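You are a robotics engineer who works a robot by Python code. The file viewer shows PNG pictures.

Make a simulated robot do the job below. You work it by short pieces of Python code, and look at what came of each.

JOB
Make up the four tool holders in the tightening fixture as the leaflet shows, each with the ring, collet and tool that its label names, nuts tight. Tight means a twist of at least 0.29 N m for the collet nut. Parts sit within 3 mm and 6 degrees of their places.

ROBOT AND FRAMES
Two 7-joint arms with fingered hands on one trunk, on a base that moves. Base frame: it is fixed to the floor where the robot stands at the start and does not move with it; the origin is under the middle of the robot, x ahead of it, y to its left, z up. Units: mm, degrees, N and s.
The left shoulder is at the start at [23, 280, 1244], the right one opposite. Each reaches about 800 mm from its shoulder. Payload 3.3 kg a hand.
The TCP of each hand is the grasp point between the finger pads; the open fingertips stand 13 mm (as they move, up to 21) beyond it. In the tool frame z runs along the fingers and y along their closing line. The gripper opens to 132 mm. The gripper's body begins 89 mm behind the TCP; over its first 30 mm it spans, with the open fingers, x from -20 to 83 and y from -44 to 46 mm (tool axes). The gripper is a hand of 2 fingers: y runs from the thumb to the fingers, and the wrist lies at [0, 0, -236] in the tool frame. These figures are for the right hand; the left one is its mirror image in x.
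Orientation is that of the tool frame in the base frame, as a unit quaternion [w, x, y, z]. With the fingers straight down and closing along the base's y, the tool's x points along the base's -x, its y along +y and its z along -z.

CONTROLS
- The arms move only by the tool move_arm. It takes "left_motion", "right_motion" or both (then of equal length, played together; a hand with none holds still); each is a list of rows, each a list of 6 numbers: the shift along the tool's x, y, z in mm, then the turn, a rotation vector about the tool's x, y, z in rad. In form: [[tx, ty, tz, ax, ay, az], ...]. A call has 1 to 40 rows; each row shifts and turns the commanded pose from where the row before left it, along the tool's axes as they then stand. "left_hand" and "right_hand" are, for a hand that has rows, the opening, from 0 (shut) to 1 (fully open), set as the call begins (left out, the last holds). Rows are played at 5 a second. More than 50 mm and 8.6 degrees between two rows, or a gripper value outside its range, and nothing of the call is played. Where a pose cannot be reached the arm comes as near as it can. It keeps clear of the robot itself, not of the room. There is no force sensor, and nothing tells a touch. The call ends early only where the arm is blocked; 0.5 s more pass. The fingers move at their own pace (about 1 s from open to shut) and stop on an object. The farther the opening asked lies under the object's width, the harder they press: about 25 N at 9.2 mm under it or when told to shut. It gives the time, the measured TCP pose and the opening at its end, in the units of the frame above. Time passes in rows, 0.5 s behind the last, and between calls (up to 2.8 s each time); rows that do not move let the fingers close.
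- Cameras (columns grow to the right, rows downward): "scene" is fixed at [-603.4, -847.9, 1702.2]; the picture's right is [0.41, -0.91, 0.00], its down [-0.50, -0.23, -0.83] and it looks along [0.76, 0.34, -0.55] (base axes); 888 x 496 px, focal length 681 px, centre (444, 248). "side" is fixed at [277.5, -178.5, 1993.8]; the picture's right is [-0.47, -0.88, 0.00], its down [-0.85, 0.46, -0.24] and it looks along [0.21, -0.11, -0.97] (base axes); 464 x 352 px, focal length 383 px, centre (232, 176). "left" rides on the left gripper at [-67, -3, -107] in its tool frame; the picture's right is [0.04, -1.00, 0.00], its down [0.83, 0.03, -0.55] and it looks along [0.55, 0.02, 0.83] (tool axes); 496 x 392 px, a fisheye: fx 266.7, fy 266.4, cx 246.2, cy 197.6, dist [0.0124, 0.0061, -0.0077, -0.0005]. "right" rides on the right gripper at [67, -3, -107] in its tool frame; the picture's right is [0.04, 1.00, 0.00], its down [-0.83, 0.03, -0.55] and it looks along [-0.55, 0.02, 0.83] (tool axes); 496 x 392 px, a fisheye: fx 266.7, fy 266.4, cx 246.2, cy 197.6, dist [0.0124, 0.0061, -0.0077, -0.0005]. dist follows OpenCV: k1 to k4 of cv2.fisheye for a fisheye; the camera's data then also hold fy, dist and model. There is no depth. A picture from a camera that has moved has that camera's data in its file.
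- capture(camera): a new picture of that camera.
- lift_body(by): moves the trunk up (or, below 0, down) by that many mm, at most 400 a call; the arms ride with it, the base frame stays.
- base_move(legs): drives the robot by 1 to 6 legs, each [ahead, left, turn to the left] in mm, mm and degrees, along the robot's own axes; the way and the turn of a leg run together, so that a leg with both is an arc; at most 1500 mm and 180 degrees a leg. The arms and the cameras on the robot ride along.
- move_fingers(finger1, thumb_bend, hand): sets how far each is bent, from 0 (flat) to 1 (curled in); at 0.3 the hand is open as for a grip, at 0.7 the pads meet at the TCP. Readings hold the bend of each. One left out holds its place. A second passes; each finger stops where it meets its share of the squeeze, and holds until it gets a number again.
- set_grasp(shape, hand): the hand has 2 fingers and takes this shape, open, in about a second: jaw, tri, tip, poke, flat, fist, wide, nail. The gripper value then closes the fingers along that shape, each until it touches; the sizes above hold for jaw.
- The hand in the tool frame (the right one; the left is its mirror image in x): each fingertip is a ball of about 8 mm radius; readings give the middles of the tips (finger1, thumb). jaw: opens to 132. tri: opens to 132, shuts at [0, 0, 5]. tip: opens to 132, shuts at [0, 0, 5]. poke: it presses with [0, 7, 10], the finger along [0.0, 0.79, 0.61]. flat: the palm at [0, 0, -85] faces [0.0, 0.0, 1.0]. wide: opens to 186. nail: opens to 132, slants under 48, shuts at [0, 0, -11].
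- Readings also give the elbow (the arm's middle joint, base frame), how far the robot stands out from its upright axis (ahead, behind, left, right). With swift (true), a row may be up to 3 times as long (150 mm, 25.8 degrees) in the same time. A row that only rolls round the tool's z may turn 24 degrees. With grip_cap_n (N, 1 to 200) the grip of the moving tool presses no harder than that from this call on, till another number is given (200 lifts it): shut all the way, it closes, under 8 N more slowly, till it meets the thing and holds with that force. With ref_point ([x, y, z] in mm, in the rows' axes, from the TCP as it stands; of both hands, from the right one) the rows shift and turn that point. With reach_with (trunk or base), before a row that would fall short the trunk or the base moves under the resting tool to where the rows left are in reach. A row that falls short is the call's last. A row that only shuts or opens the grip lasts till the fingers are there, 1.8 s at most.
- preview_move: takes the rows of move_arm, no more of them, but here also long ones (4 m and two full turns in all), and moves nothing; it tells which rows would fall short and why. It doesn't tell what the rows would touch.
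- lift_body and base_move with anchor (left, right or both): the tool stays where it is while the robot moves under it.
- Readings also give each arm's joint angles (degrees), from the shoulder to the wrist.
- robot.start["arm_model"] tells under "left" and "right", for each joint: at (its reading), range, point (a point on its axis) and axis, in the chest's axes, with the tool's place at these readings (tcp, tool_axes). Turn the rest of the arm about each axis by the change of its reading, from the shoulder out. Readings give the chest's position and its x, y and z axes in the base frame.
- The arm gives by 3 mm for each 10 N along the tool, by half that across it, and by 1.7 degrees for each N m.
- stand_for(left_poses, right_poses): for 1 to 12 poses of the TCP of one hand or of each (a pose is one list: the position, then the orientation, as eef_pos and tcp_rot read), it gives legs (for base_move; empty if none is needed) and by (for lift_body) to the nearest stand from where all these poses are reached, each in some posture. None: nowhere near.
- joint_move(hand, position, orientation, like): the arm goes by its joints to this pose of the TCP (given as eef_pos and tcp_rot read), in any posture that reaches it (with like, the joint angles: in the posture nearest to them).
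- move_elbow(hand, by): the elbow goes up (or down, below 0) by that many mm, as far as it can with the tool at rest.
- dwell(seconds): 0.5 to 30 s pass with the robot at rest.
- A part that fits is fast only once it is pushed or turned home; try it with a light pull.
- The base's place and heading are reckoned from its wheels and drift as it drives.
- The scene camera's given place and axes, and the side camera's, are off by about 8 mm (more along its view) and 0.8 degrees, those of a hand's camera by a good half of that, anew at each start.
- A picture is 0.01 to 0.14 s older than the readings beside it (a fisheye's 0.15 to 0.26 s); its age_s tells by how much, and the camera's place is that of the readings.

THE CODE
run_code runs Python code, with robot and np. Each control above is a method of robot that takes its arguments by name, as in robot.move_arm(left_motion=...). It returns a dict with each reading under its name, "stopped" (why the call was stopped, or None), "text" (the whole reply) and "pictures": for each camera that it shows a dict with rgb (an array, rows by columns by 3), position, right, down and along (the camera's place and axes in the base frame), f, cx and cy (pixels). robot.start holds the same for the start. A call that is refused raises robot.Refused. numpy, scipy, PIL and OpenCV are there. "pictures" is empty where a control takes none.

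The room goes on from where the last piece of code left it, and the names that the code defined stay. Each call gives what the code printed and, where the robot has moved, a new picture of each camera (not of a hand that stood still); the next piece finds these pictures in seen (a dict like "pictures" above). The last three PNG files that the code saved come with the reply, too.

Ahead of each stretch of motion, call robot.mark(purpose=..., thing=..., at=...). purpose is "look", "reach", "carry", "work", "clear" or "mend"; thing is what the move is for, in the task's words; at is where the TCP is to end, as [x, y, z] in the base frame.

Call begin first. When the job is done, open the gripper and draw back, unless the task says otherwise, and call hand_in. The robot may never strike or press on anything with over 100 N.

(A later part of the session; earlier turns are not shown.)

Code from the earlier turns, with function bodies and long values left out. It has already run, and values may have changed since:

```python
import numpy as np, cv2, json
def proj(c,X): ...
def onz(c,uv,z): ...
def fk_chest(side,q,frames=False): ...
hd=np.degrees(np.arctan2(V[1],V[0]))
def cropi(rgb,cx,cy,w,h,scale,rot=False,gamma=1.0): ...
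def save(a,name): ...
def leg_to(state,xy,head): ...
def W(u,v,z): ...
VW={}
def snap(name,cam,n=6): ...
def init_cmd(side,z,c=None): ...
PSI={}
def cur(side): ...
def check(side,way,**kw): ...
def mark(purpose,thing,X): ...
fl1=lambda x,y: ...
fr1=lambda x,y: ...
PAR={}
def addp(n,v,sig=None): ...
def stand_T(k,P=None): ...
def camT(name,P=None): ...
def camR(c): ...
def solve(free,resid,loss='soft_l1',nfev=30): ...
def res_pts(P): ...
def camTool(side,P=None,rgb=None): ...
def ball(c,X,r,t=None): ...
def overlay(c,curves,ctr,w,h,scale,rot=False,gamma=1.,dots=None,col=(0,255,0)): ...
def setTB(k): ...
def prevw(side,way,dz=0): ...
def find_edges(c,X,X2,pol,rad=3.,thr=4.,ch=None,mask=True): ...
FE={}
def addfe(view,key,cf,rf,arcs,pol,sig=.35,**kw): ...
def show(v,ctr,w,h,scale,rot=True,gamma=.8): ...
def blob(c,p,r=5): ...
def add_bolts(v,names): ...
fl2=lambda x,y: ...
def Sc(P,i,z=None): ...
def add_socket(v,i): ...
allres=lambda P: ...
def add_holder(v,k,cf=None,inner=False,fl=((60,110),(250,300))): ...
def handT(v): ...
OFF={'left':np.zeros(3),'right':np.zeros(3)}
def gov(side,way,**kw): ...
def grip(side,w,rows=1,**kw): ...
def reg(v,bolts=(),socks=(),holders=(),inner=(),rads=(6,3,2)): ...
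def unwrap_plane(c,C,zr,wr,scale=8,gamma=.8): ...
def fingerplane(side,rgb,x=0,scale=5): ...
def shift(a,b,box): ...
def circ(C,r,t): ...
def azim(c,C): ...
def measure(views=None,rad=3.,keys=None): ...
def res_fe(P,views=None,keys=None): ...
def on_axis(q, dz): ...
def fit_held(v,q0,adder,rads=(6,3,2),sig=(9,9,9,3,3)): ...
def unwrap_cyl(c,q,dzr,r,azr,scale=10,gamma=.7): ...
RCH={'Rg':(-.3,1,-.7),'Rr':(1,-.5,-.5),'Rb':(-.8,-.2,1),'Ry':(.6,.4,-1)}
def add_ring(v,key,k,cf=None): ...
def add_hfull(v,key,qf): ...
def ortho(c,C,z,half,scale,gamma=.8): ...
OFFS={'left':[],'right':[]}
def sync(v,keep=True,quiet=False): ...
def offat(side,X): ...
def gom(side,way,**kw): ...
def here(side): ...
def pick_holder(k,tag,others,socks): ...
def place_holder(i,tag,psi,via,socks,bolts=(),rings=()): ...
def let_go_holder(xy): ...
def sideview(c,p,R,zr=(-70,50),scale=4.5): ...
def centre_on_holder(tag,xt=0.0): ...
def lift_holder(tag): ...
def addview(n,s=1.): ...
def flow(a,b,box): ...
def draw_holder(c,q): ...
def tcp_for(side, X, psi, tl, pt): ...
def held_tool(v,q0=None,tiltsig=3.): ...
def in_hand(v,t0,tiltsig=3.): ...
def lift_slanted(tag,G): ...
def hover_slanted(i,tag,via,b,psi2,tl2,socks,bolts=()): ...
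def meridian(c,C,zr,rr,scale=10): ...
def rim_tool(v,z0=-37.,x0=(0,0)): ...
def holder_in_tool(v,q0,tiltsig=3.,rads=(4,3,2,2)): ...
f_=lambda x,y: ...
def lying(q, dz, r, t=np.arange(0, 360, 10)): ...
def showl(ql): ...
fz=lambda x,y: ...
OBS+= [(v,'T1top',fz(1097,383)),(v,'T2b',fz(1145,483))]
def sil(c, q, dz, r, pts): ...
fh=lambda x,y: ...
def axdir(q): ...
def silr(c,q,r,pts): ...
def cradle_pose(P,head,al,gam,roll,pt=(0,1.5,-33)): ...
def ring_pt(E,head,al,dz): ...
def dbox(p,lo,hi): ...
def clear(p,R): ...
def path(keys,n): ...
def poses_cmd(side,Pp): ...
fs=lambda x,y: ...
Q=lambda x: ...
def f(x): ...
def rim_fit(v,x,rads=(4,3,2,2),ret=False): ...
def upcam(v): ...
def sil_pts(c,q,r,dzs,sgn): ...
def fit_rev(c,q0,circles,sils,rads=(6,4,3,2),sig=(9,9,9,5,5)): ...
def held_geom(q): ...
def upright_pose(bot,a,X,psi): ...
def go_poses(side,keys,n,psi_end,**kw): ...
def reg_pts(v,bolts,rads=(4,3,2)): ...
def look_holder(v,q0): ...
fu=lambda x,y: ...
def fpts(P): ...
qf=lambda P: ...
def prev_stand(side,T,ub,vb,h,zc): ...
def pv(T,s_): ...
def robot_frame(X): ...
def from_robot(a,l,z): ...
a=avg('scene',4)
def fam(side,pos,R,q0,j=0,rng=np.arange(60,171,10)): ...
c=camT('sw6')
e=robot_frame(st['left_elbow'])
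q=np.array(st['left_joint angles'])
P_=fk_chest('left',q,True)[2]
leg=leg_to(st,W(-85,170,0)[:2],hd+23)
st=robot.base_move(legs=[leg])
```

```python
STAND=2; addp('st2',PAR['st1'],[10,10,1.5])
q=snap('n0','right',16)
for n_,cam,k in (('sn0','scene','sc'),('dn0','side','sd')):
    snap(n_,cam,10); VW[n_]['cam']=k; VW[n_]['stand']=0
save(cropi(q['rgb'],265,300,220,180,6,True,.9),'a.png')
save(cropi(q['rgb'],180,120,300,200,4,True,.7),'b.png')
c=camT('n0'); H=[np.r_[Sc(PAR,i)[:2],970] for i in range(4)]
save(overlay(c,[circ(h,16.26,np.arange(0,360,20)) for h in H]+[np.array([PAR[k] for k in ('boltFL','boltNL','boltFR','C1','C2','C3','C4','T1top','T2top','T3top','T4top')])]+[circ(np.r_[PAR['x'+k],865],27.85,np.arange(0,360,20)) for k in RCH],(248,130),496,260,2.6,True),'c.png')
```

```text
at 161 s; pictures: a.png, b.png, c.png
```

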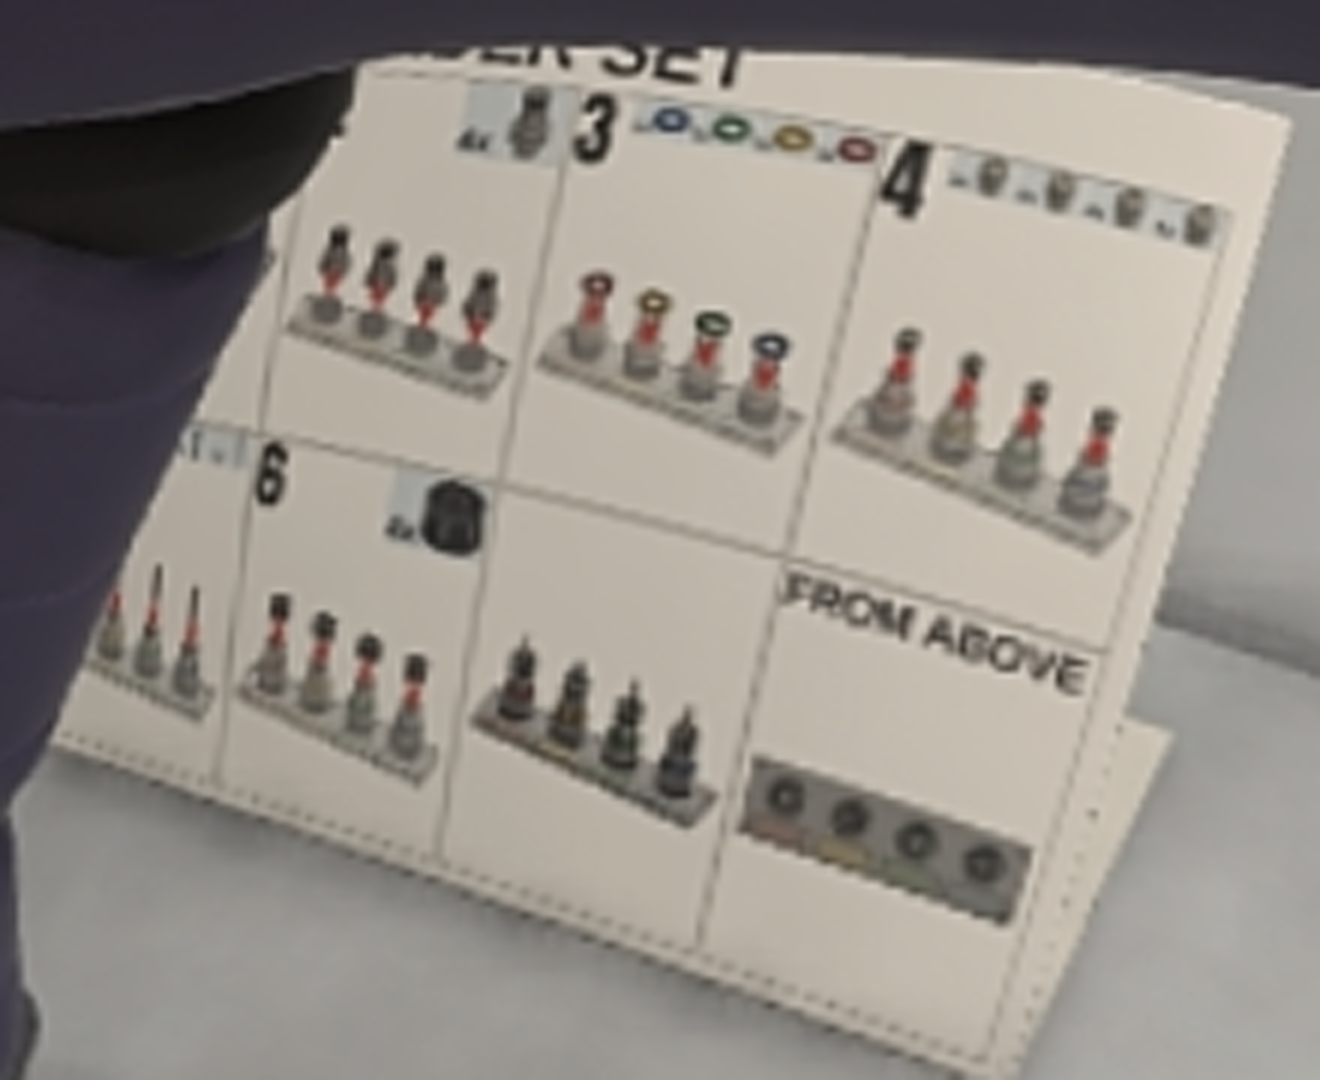

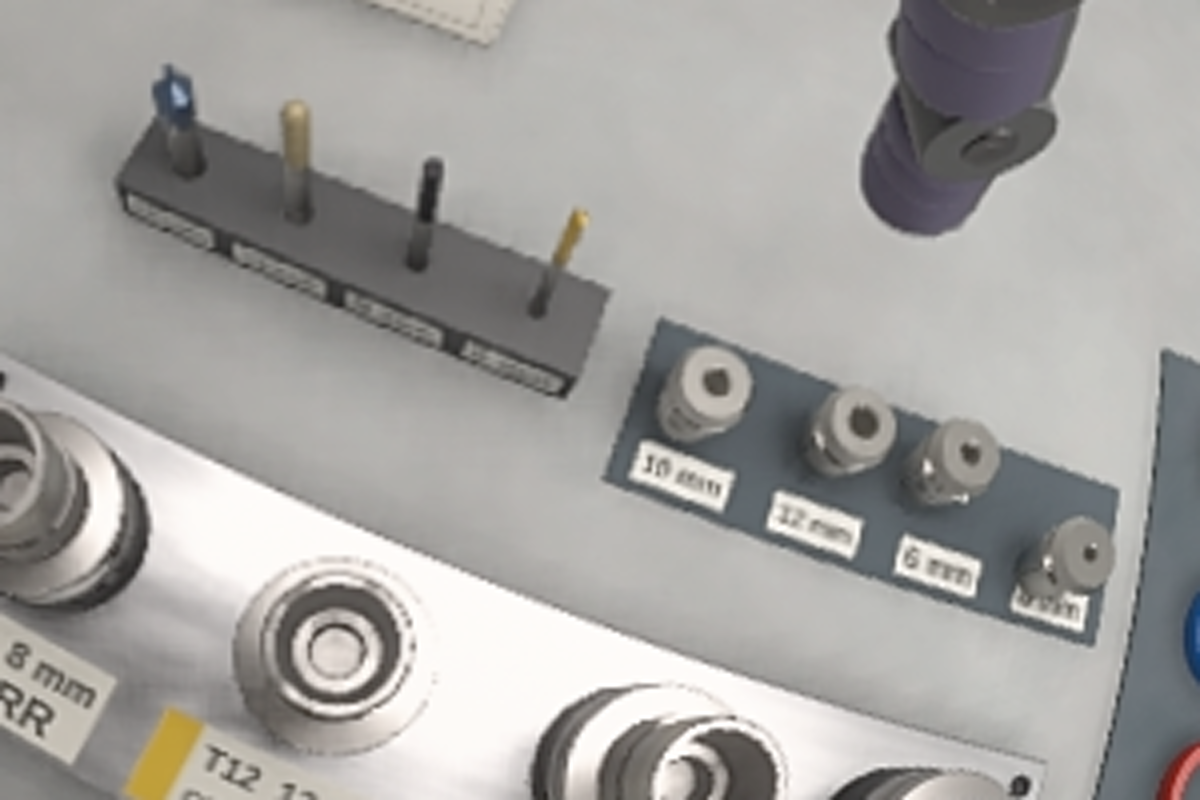

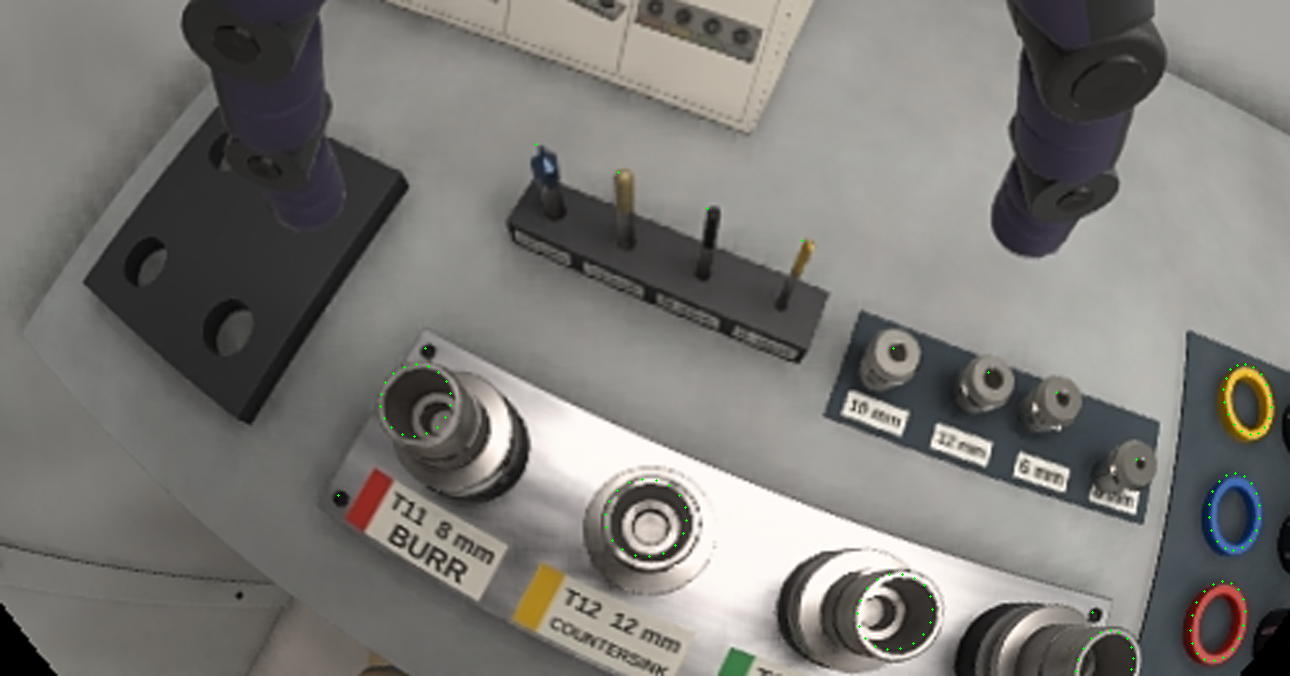

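```python
for i in range(4): addp('hq%d'%i,np.r_[Sc(PAR,i)[:2],970.1],[.5,.5,.3])
def add_rim(v,i,arcs=[(-180,175)]):
    addfe(v,'K%dr'%i,lambda P:P['hq%d'%i],lambda P:P['Hg'][1],arcs,1,thr=6,mask=False)
v='n0'
add_bolts(v,['boltFL','boltNL','boltFR'])
ob=OBS[-3:]
rp=lambda P,v,o:((proj(camT(v,P),[P[a[1]] for a in o])-[a[2] for a in o])/.15).ravel()
for k in ('Rr','Rb','Ry'): add_ring(v,k,k)
for i in (0,2): add_rim(v,i)
for rad in (3,2,2):
    measure([v],rad); solve(['st2'],lambda P:np.r_[res_fe(P,[v]),rp(P,v,ob)])
print(PAR['st2'],np.median(np.abs(res_fe(PAR,[v])))*.35,rp(PAR,v,ob)*.15)
addview(v)
for rad in (2,2):
    measure([v],rad); solve(['st2','v_'+v],lambda P:np.r_[res_fe(P,[v]),rp(P,v,ob)])
print(PAR['st2'],PAR['v_n0'],np.median(np.abs(res_fe(PAR,[v])))*.35,rp(PAR,v,ob)*.15)
save(show(v,(248,90),496,180,2.8),'c.png')
setTB(2); 
for s in ('left','right'):
    init_cmd(s,st); OFF[s]=np.zeros(3); OFFS[s]=[]; PSI[s]=23
init_cmd('right',st,VW['n0'])
print(cur('left'),cur('right')); sync('n0')
```

```text
[1.18 2.99 0.24] 0.15375291593372056 [-0.08  0.07 -0.09  0.22  0.01 -0.03]
[1.62 3.52 0.25] [-0.02  0.01 -0.3   0.09 -0.04 -0.  ] 0.12012971440238512 [-0.    0.05  0.04  0.15 -0.02 -0.04]
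[-370.25  356.48 1087.8    22.59   -0.09] [ -93.97  578.79 1148.38   22.7    -0.11]
sync n0 hand [ -94.55  578.36 1148.16] OFF [-0.58 -0.43 -0.22] rot [ 0.04 -0.1   0.06]
at 161 s; pictures: c.png
```

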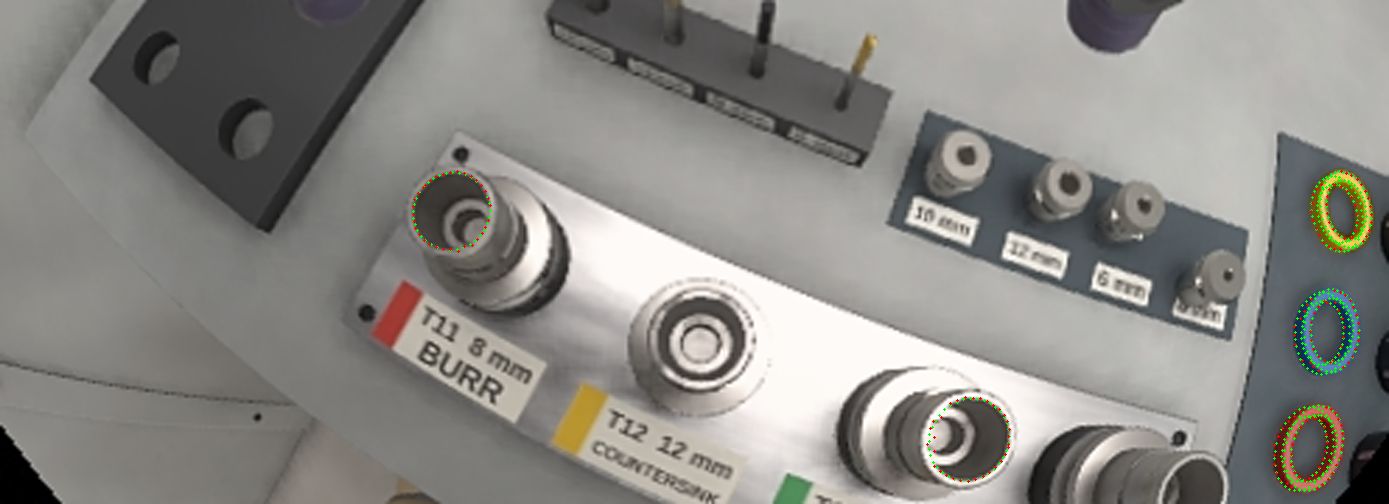

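```python
def pw(way,dz=0,side='right'):
    t=prevw(side,way,dz); return t[:230]
HP=lambda i,z,psi=45:(Sc(PAR,i)[0],536.,z,psi,0)
RP=lambda k,z,psi=45:(PAR['x'+k][0],PAR['x'+k][1],z,psi,0)
way=[(200,700,1000,45,0),RP('Ry',910),RP('Ry',866),RP('Ry',920),(100,620,1005,45,0),HP(1,1000),HP(1,929),HP(1,1000),(150,620,1000,45,0),RP('Rb',910),RP('Rb',866),RP('Rb',920),(200,600,1000,45,0),HP(3,1000),HP(3,929),HP(3,1000),(250,600,980,45,0),RP('Rr',910),RP('Rr',866),RP('Rr',920),(200,610,1000,45,0),HP(0,1000),HP(0,929)]
print(pw(way))
way=[(200,620,1000,45,0),(280,570,950,45,0),RP('Rg',910),RP('Rg',866),RP('Rg',900),(270,590,950,45,0),(150,610,1000,45,0),HP(2,1000),HP(2,929)]
print(pw(way))
```

```text
every row is in reach
every row is in reach
at 161 s; pictures: scene, side
```

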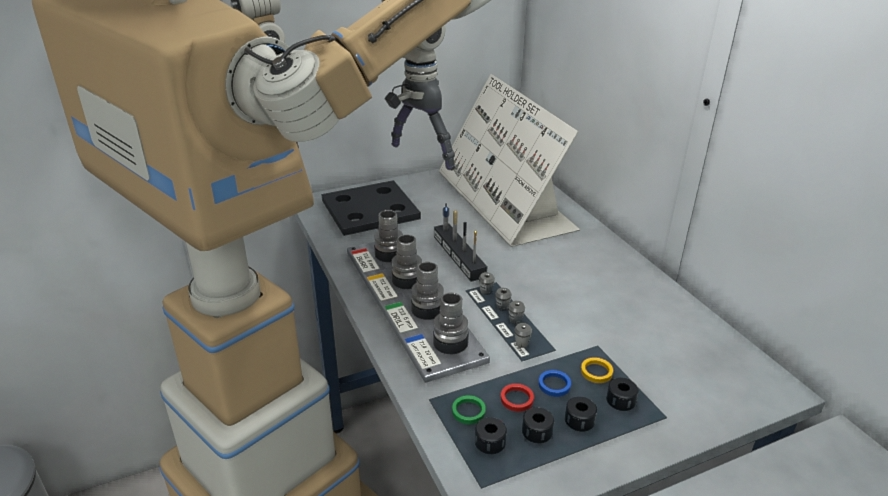

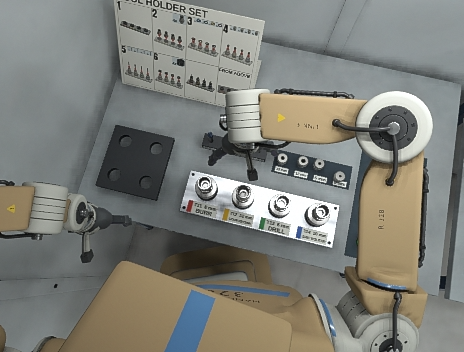

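```python
mark('reach','red ring',RP('Rr',866))
gov('right',[(150,610,1050,38,0),(295,592,950,45,0),RP('Rr',902)],hand=70/132,post=2)
q=snap('r_a','right',6)
v='r_a'; addview(v)
for k in ('Rr','Rb'): add_ring(v,k,k)
for rad in (6,3,2):
    measure([v],rad); solve(['v_'+v],lambda P:res_fe(P,[v]))
print(PAR['v_'+v],np.median(np.abs(res_fe(PAR,[v])))*.35); sync(v)
save(show(v,(248,196),496,392,2.6),'a.png')
```

```text
right cmd [314.73 585.05 902.22  45.     0.  ] read-cmd [ 0.64 -1.13  2.78] rot [ 0.16 -0.17  0.02] w 70.6 J [82, 79, -129, 98, -43, -7, -6] zc 1386.9 stop None
[ 2.65 -0.13 -1.21  0.11 -0.07  0.06] 0.1907898953608626
sync r_a hand [317.75 582.81 902.47] OFF [ 3.03 -2.25  0.25] rot [ 0.2  -0.22  0.14]
at 165 s; pictures: scene, right, side, a.png
```

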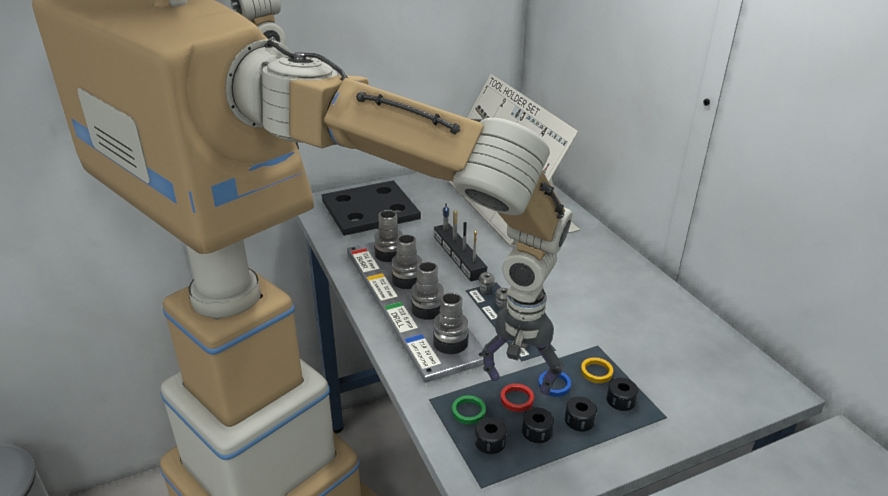

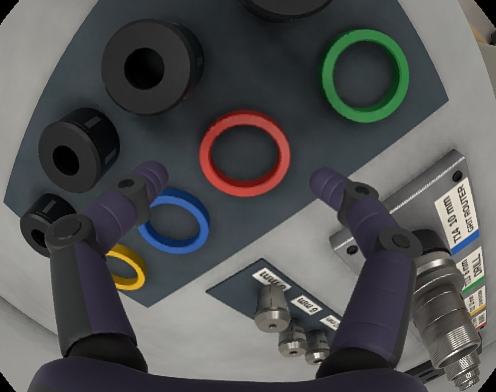

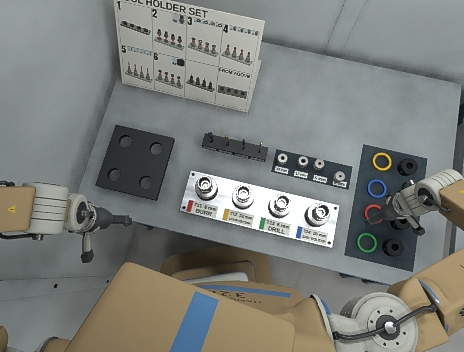

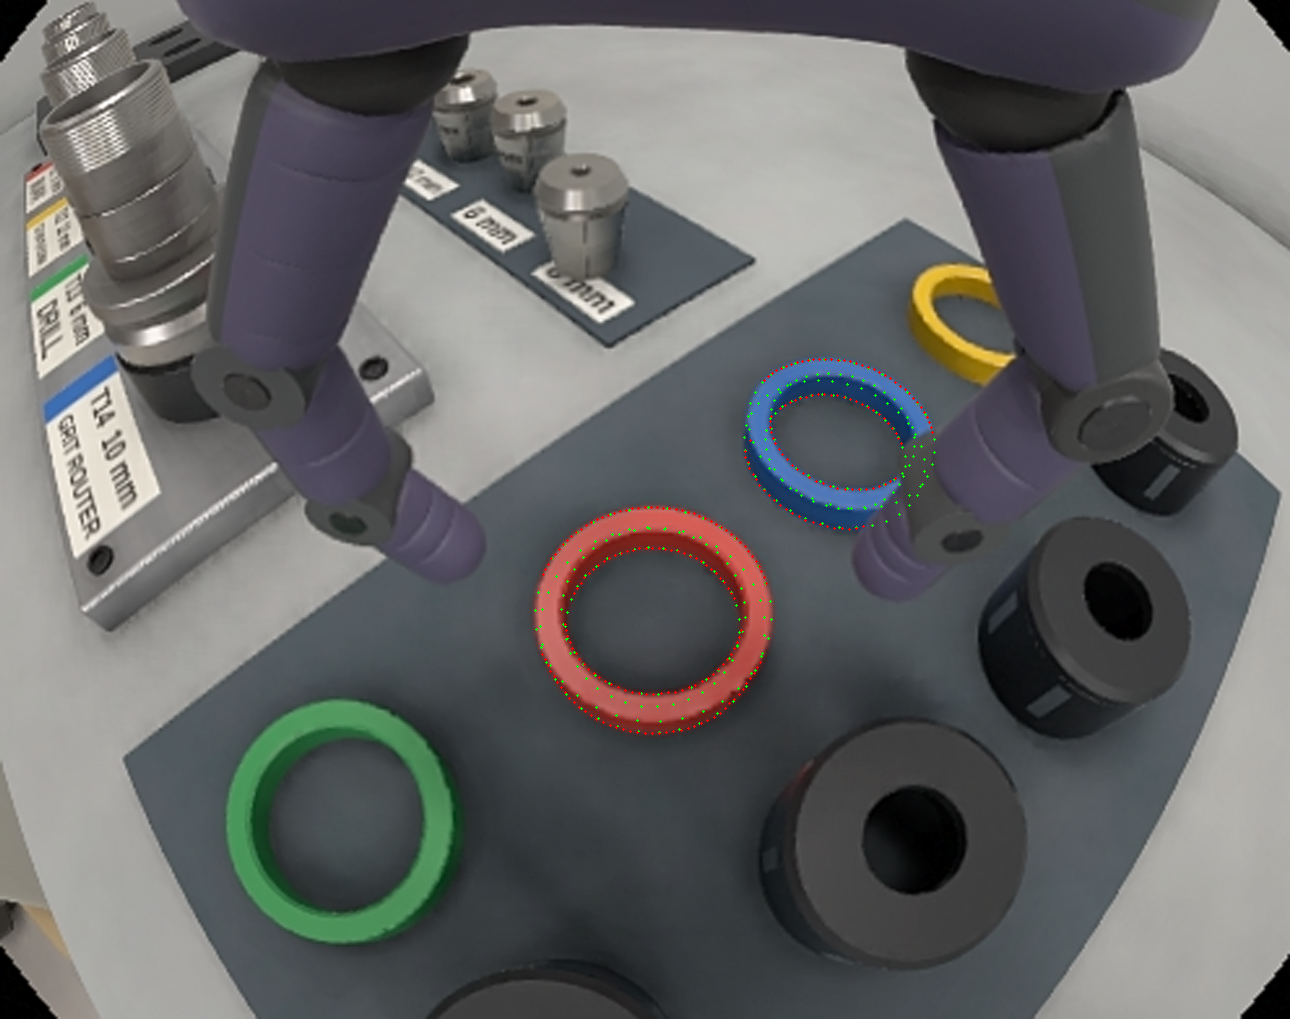

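```python
v='r_a'
add_bolts(v,['boltFR','boltNR']); add_ring(v,'Rg','Rg')
FE['r_a','Rbot']['arcs']=[(170,255)]; FE['r_a','Rbit']['arcs']=[(-75,20)]; FE['r_a','Rbob']['arcs']=[(-70,20)]; FE['r_a','Rbib']['arcs']=[(140,250)]
addview('pre2'); add_bolts('pre2',['boltFR','boltNR'])
for k in RCH: add_ring('pre2',k,k)
add_rim('pre2',3); add_rim('pre2',2)
def rpv(P,views,s=.2):
    out=[np.zeros(0)]
    for v in views:
        o=[a for a in OBS if a[0]==v]
        if o: out.append(((proj(camT(v,P),[P[a[1]] for a in o])-[a[2] for a in o])/s).ravel())
    return np.concatenate(out)
vs=['pre2','n0','r_a']
for rad in (3,2,2):
    measure(vs,rad); s=solve(['v_'+v for v in vs]+['Rgeo']+['x'+k for k in RCH],lambda P:np.r_[res_fe(P,vs),rpv(P,vs)])
for k in s: print(k,PAR[k],s[k])
print(rpv(PAR,vs)*.2,[np.median(np.abs(res_fe(PAR,[v])))*.35 for v in vs])
for k,f in FE.items():
    if k[0]=='r_a' and len(f['t']): print(k,len(f['t']),np.round(np.mean(((proj(camT(k[0]),circ(f['cf'](PAR),f['rf'](PAR),f['t']))-f['p'])*f['n']).sum(1)),2),end='; ')
save(show('r_a',(290,130),260,220,5),'a.png')
```

```text
v_pre2 [ 0.79  0.02 -0.55  0.05  0.02 -0.07] [0.44 0.42 0.37 0.06 0.06 0.05]
v_n0 [-0.15  0.26 -0.27  0.03 -0.06 -0.03] [0.3  0.32 0.18 0.06 0.05 0.03]
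v_r_a [ 2.11  0.04 -1.1   0.03 -0.11  0.1 ] [0.35 0.24 0.28 0.05 0.08 0.06]
Rgeo [865.66  27.89  21.41 856.36] [0.3  0.05 0.05 0.31]
xRg [305.8  496.24] [0.2  0.16]
xRr [313.89 584.39] [0.22 0.18]
xRb [310.17 661.9 ] [0.26 0.26]
xRy [312.72 749.3 ] [0.32 0.35]
[ 0.08 -0.07  0.17 -0.05  0.04  0.1   0.04  0.18  0.01  0.11 -2.58  1.    0.25 -0.11] [np.float64(0.1570094691461937), np.float64(0.1376613104502562), np.float64(0.10396122842858713)]
('r_a', 'Rrot') 47 -0.08; ('r_a', 'Rrit') 36 0.07; ('r_a', 'Rrob') 42 0.04; ('r_a', 'Rrib') 32 0.15; ('r_a', 'Rbot') 21 -0.08; ('r_a', 'Rbit') 18 -0.08; ('r_a', 'Rbob') 20 -0.11; ('r_a', 'Rbib') 21 -0.01; ('r_a', 'Rgot') 47 -0.07; ('r_a', 'Rgit') 36 0.01; ('r_a', 'Rgob') 41 0.17; ('r_a', 'Rgib') 32 0.06;
at 165 s; pictures: a.png
```

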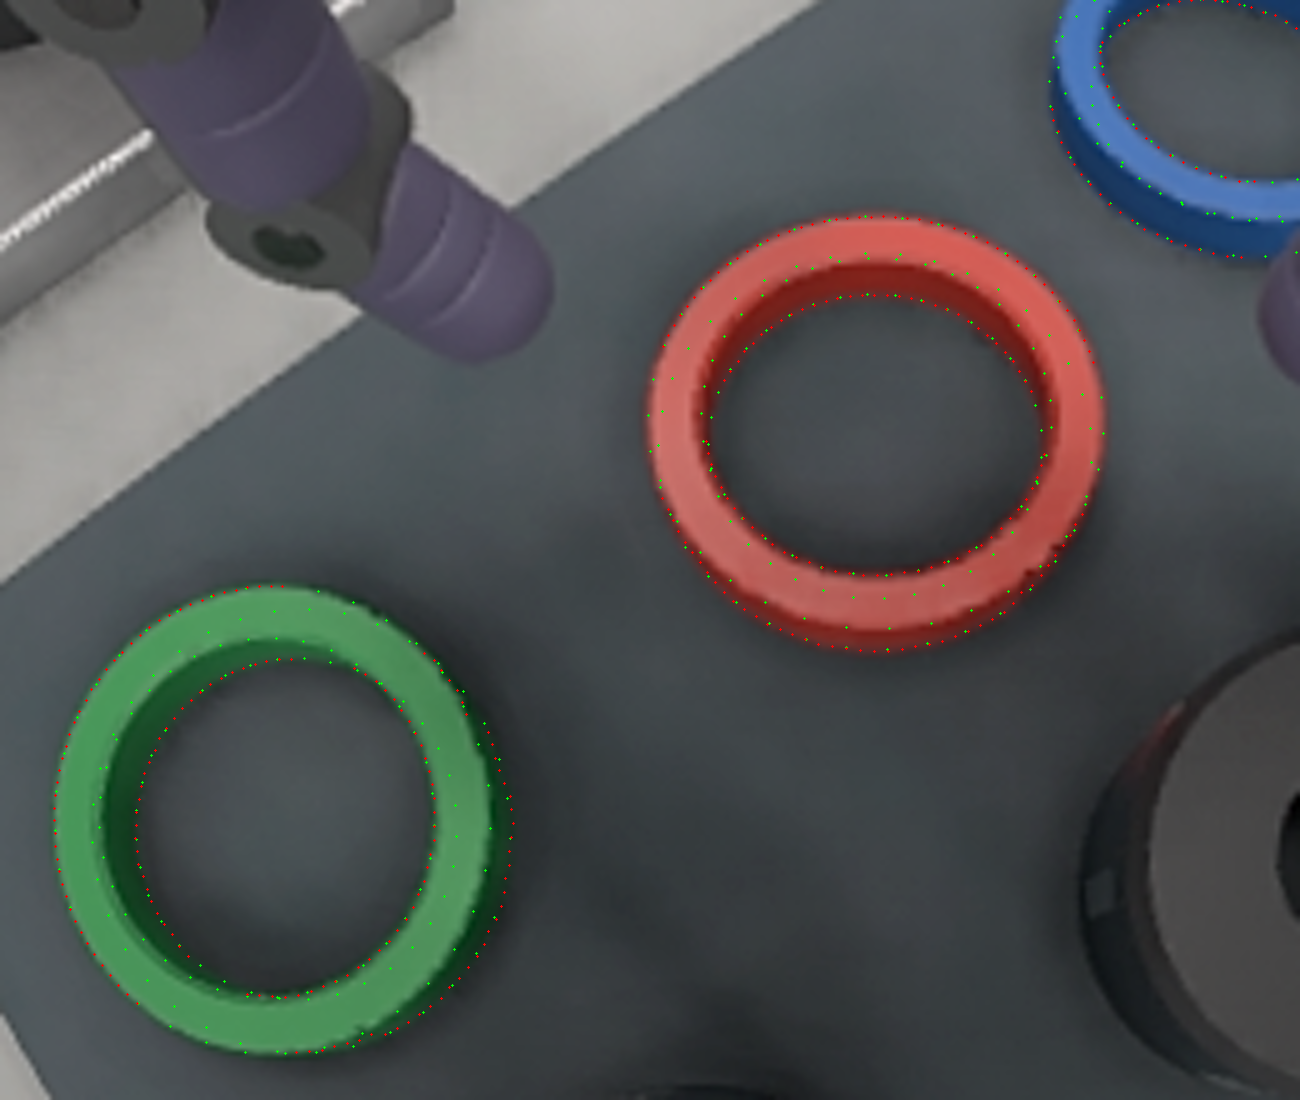

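```python
a=fingerplane('right',VW['r_a']['rgb'],0,8)
tips=VW['r_a']['tips']; print(tips)
for t in tips: cv2.circle(a,(int((t[1]+80)*8),int((t[2]+80)*8)),64,(0,255,0),1)
save(a,'a.png')
c=camTool('right',rgb=VW['r_a']['rgb'])
def ball_sil(c,C,r,t):
    d=C-c['position']; D=np.linalg.norm(d); d=d/D; e1=np.cross(d,[0,1,0]); e1/=np.linalg.norm(e1); e2=np.cross(d,e1)
    t=np.radians(t); return C-d*r*r/D+r*np.sqrt(1-r*r/D/D)*(np.cos(t)[:,None]*e1+np.sin(t)[:,None]*e2)
save(overlay(c,[ball_sil(c,t,8,np.arange(0,360,10)) for t in tips],(242,190),280,110,4.6,True,.7),'b.png')
```

```text
[[  0.3  42.8   5. ]
 [  0.  -44.3   5. ]]
at 165 s; pictures: a.png, b.png
```

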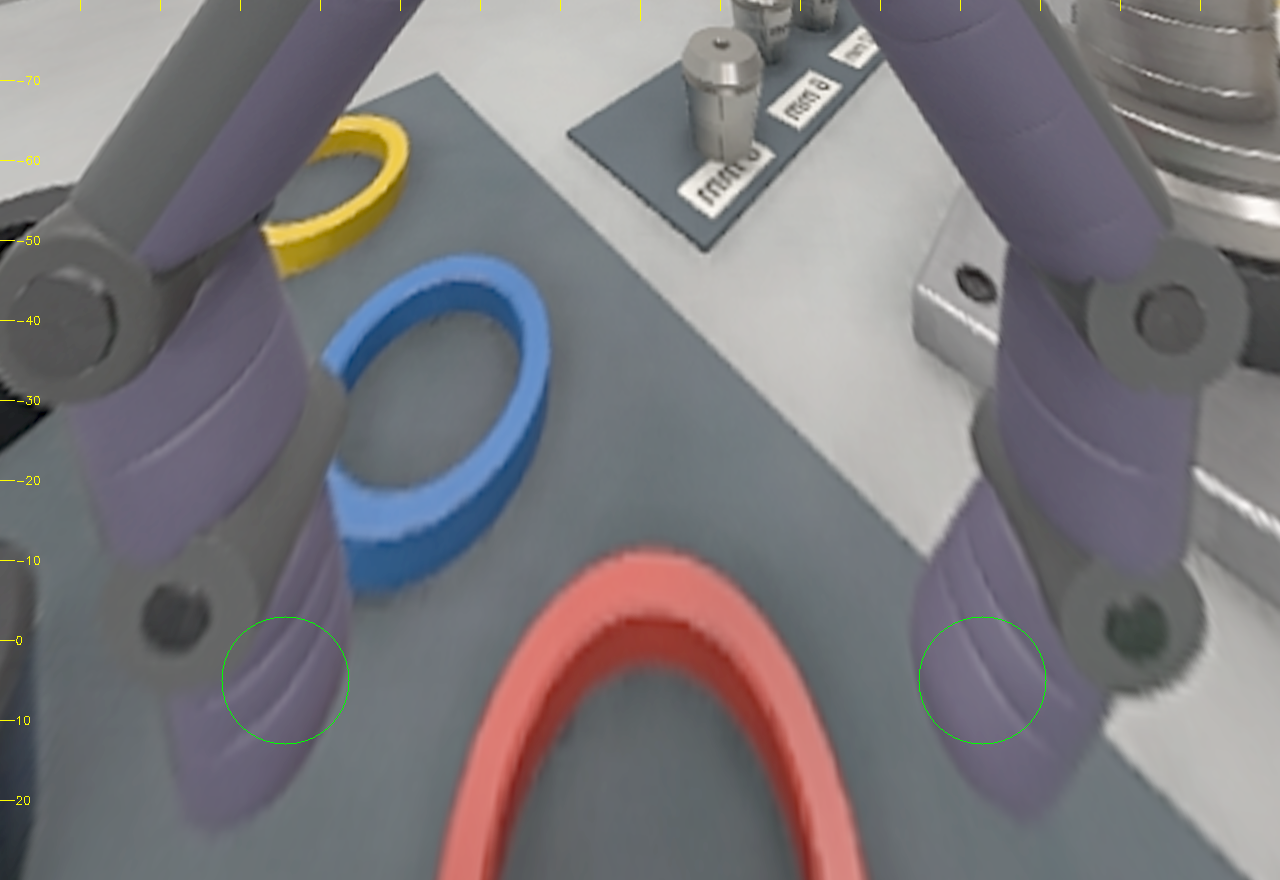

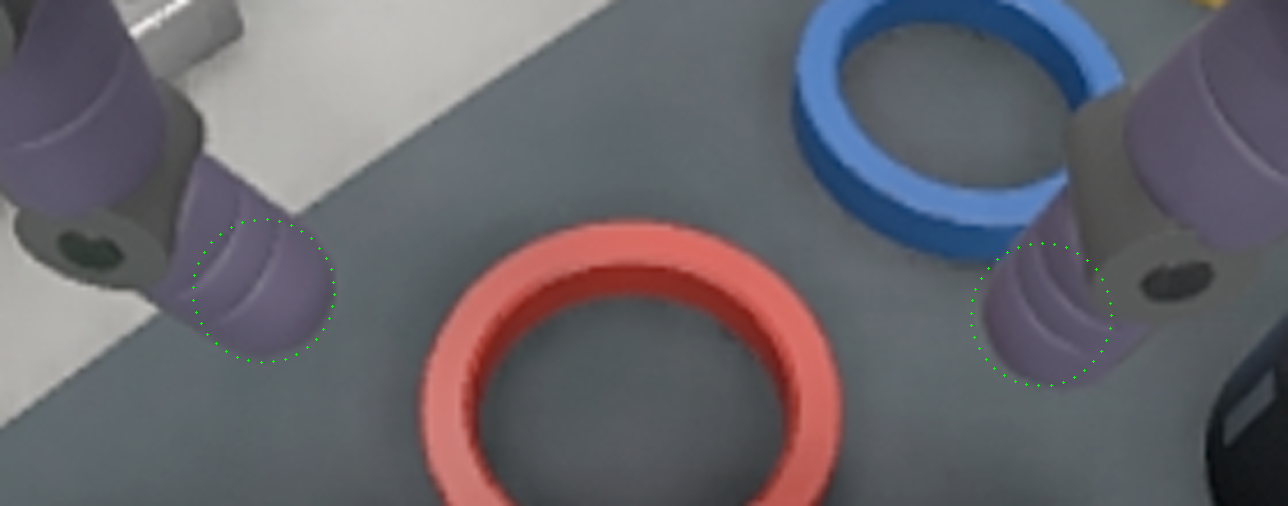

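```python
sync('r_a',keep=False); OFFS['right'][-1]=(handT('r_a')[0],OFF['right'].copy())
X=tcp_for('right',np.r_[PAR['xRr'],868.5],45,0,(0,-1,0))
gov('right',[tuple(X+[0,0,14]),tuple(X)],hand=63/132,vmax=16,post=1)
q=snap('r_b','right',4)
def reg_ring(v,ks,rads=(5,3,2),bolts=()):
    addview(v,2.)
    for k in ks: add_ring(v,k,k)
    for rad in rads:
        measure([v],rad); solve(['v_'+v],lambda P:res_fe(P,[v]))
    if bolts:
        add_bolts(v,bolts); solve(['v_'+v],lambda P:np.r_[res_fe(P,[v]),rpv(P,[v])])
    print(v,PAR['v_'+v],'px',round(np.median(np.abs(res_fe(PAR,[v])))*.35,2))
reg_ring('r_b',['Rr','Rg','Rb'])
p,R=handT('r_b'); print(p,X,p-X)
save(show('r_b',(248,170),400,300,3),'a.png')
```

```text
sync r_a hand [317.26 582.79 902.48] OFF [ 2.53 -2.26  0.26] rot [ 0.12 -0.26  0.18]
right cmd [310.65 585.95 868.24  45.     0.  ] read-cmd [-0.82 -0.96  1.66] rot [-0.   -0.16  0.02] w 62.5 J [70, 74, -124, 92, -37, -7, -6] zc 1388.1 stop None
r_b [ 3.53  1.91  0.01 -0.14 -0.28  0.16] px 0.14
[312.45 584.46 869.27] [313.18 583.69 868.5 ] [-0.73  0.78  0.77]
at 166 s; pictures: scene, right, side, a.png
```

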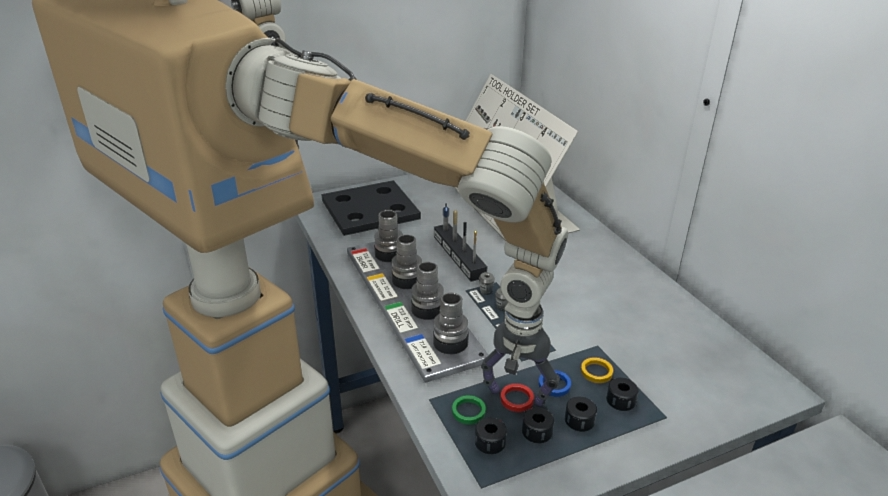

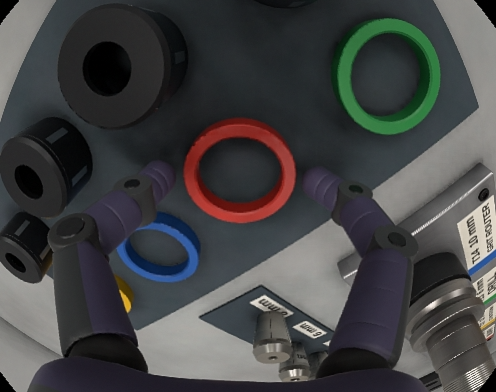

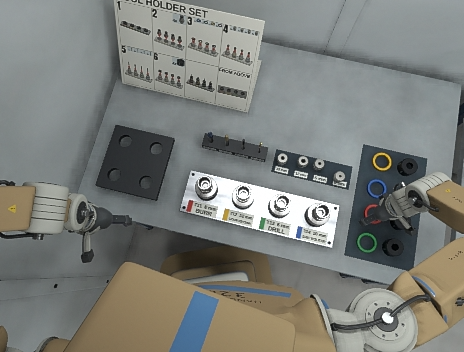

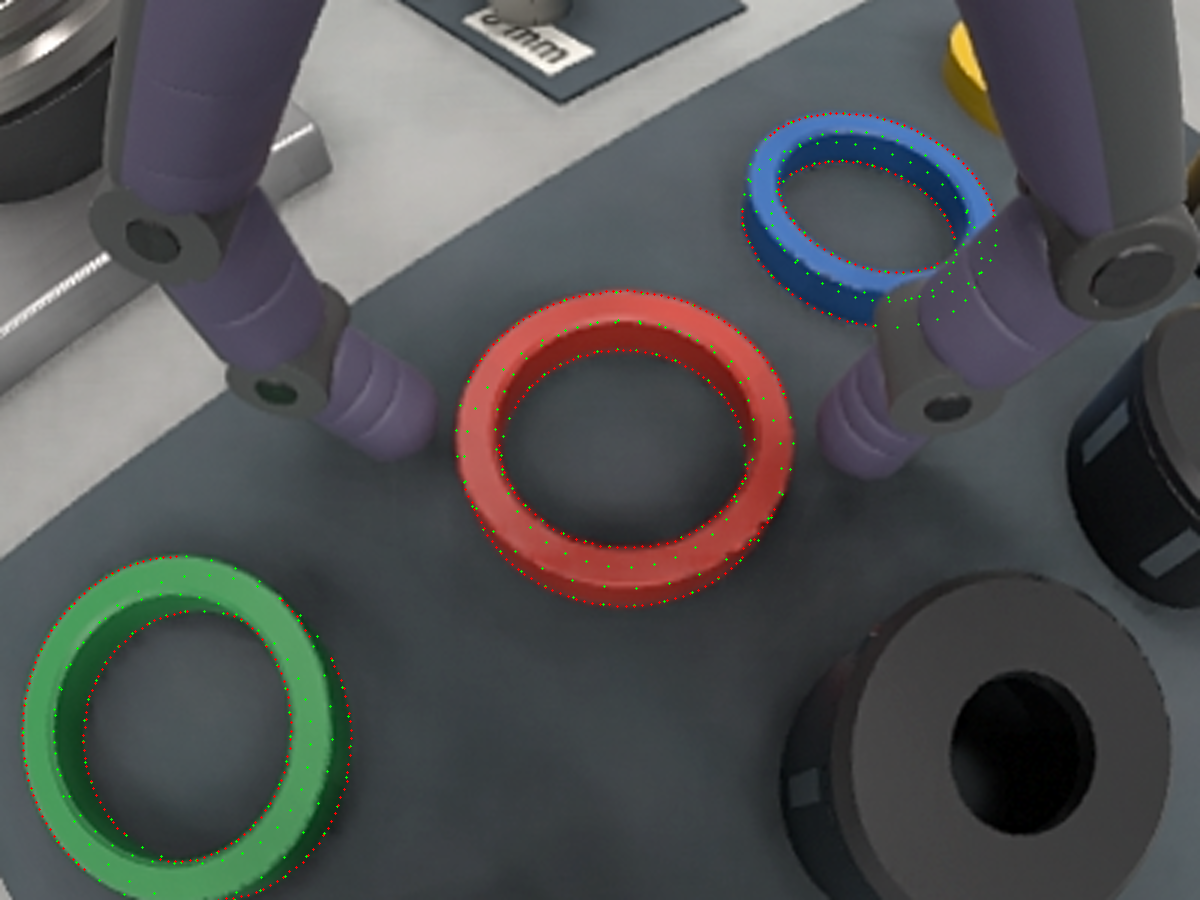

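```python
sync('r_b',keep=False)
gov('right',[tuple(X+[0,0,0.3])],quiet=True)
grip('right',0,1)
snap('r_c','right',3)
mark('carry','red ring',HP(0,929))
h=here('right'); gov('right',[(h[0],h[1],h[2]+25)],vmax=14)
snap('r_d','right',4)
def ring_in_tool(v,k,q0=(0,1,-3.5,0,0),rads=(6,4,3,2),tsig=6):
    c=upcam(v); g=PAR['Rgeo']; kw=dict(ch=RCH[k],mask=False); hh=g[3]-g[0]
    q,e,cu,dots=fit_rev(c,q0,[(0,g[1],[(120,240)],-1,6,.35,kw),(0,g[2],[(-75,75)],1,6,.35,kw),(hh,g[1],[(-65,65)],-1,6,.5,kw),(hh,g[2],[(110,250)],1,6,.5,kw)],[],rads,sig=(9,9,9,tsig,tsig))
    print(v,'ring in hand (x, -y, up)',q,e); return q,c,cu,dots
o=[]
for v in ('r_c','r_d'):
    q,c,cu,dots=ring_in_tool(v,'Rr'); o.append(overlay(c,cu,(242,175),220,140,4,True,.8,dots))
save(np.vstack(o),'a.png')
```

```text
sync r_b hand [312.45 584.46 869.27] OFF [ 1.8  -1.48  1.03] rot [-0.05 -0.37  0.19]
right cmd [311.38 585.17 867.77  45.     0.  ] read-cmd [-0.87  0.7   5.33] rot [ 0.32 -0.17  0.02] w 42.1 J [71, 74, -124, 92, -38, -7, -6] zc 1389.7 stop None
right cmd [311.38 585.17 892.77  45.     0.  ] read-cmd [ 0.3  -1.34  0.53] rot [ 0.32 -0.01  0.13] w 39.5 J [74, 78, -122, 96, -42, -8, -6] zc 1388.3 stop None
r_c ring in hand (x, -y, up) [-0.13  4.3  -6.18  0.45  0.16] 0.37
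r_d ring in hand (x, -y, up) [-0.07  2.58 -7.41 -0.29 -0.6 ] 0.32
at 169 s; pictures: scene, right, side, a.png
```

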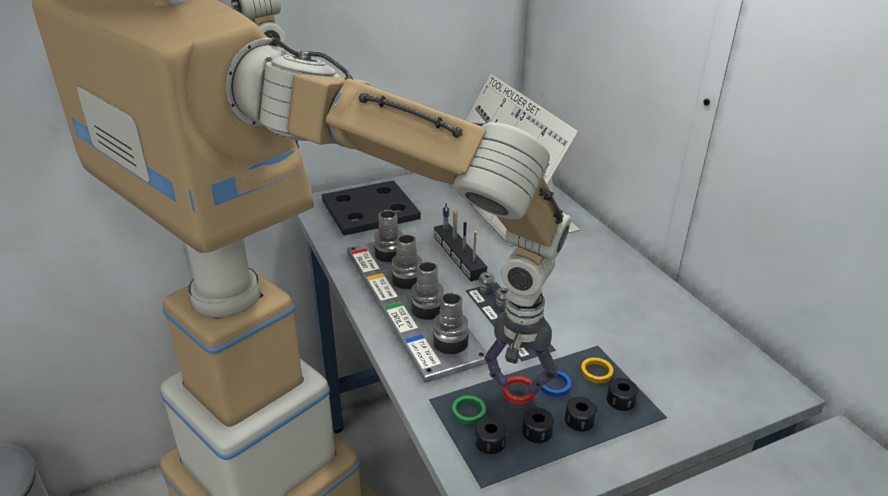

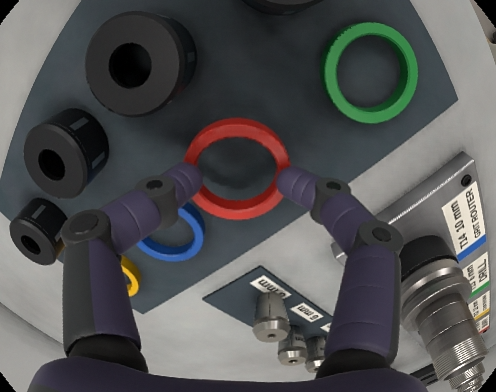

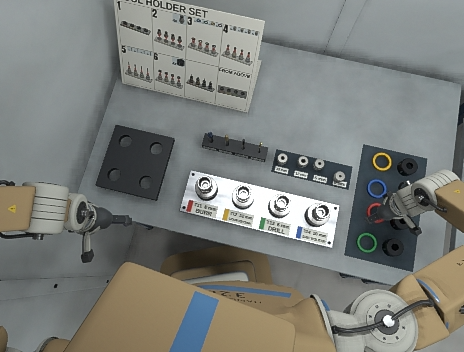

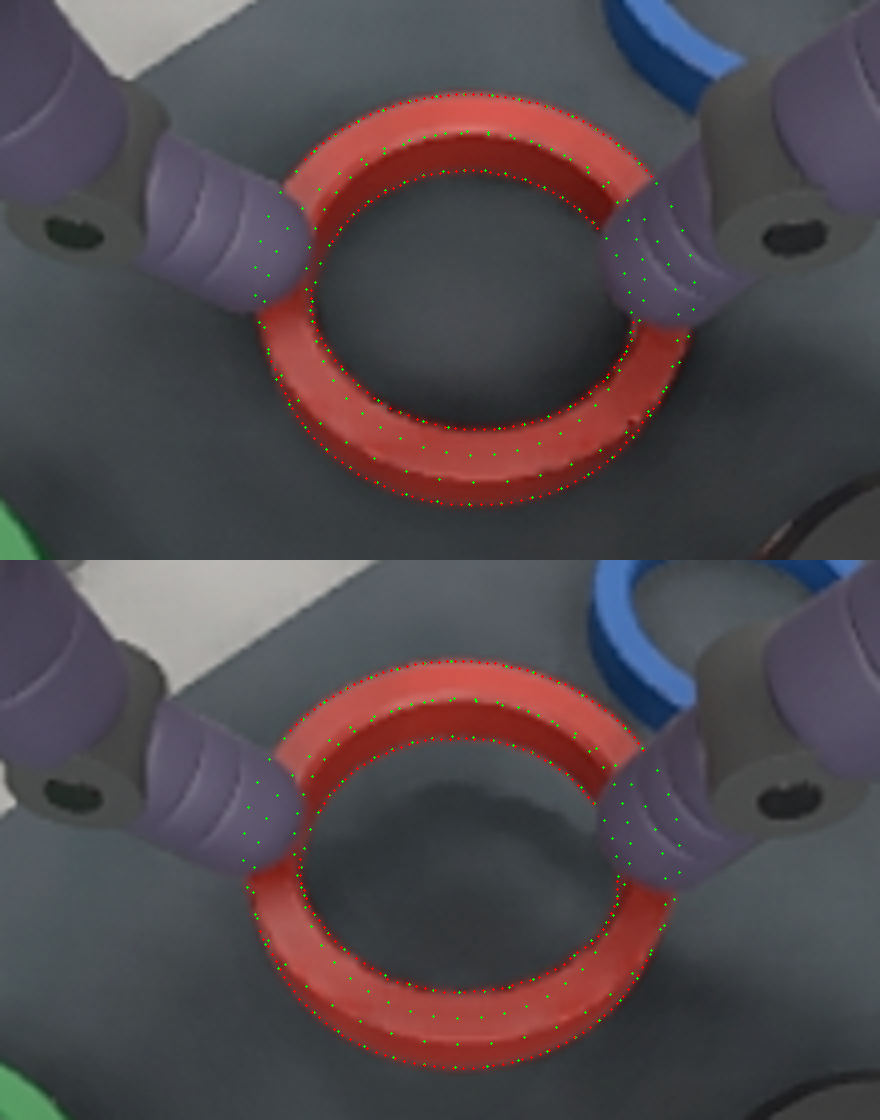

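```python
for v in ('r_b','r_c','r_d'): print(v,VW[v]['tips'].tolist(),VW[v]['width'])
print(st['right_bend'])
snap('r_e','right',4); q,c,cu,dots=ring_in_tool('r_e','Rr',q)
s=snap('s_re','scene',8); s['cam']='sc'; s['stand']=0
c=camT('s_re'); p=proj(c,np.r_[PAR['xRr'],885])[0]
save(cropi(s['rgb'],p[0],p[1]-10,110,90,10,gamma=.7),'a.png')
c=camTool('right',rgb=VW['r_e']['rgb'])
save(overlay(c,[ball_sil(c,t,8,np.arange(0,360,10)) for t in VW['r_e']['tips']],(242,190),280,140,4.6,True,.7),'b.png')
```

```text
r_b [[0.0, 38.6, 4.3], [-0.5, -40.1, 4.8]] 62.5
r_c [[-0.2, 24.6, 3.0], [0.4, -26.7, 3.0]] 42.1
r_d [[0.2, 25.9, 5.7], [0.0, -26.0, 2.8]] 39.5
[0.59, 0.58]
r_e ring in hand (x, -y, up) [-0.09  2.6  -7.44 -0.26 -0.58] 0.3
at 169 s; pictures: a.png, b.png
```

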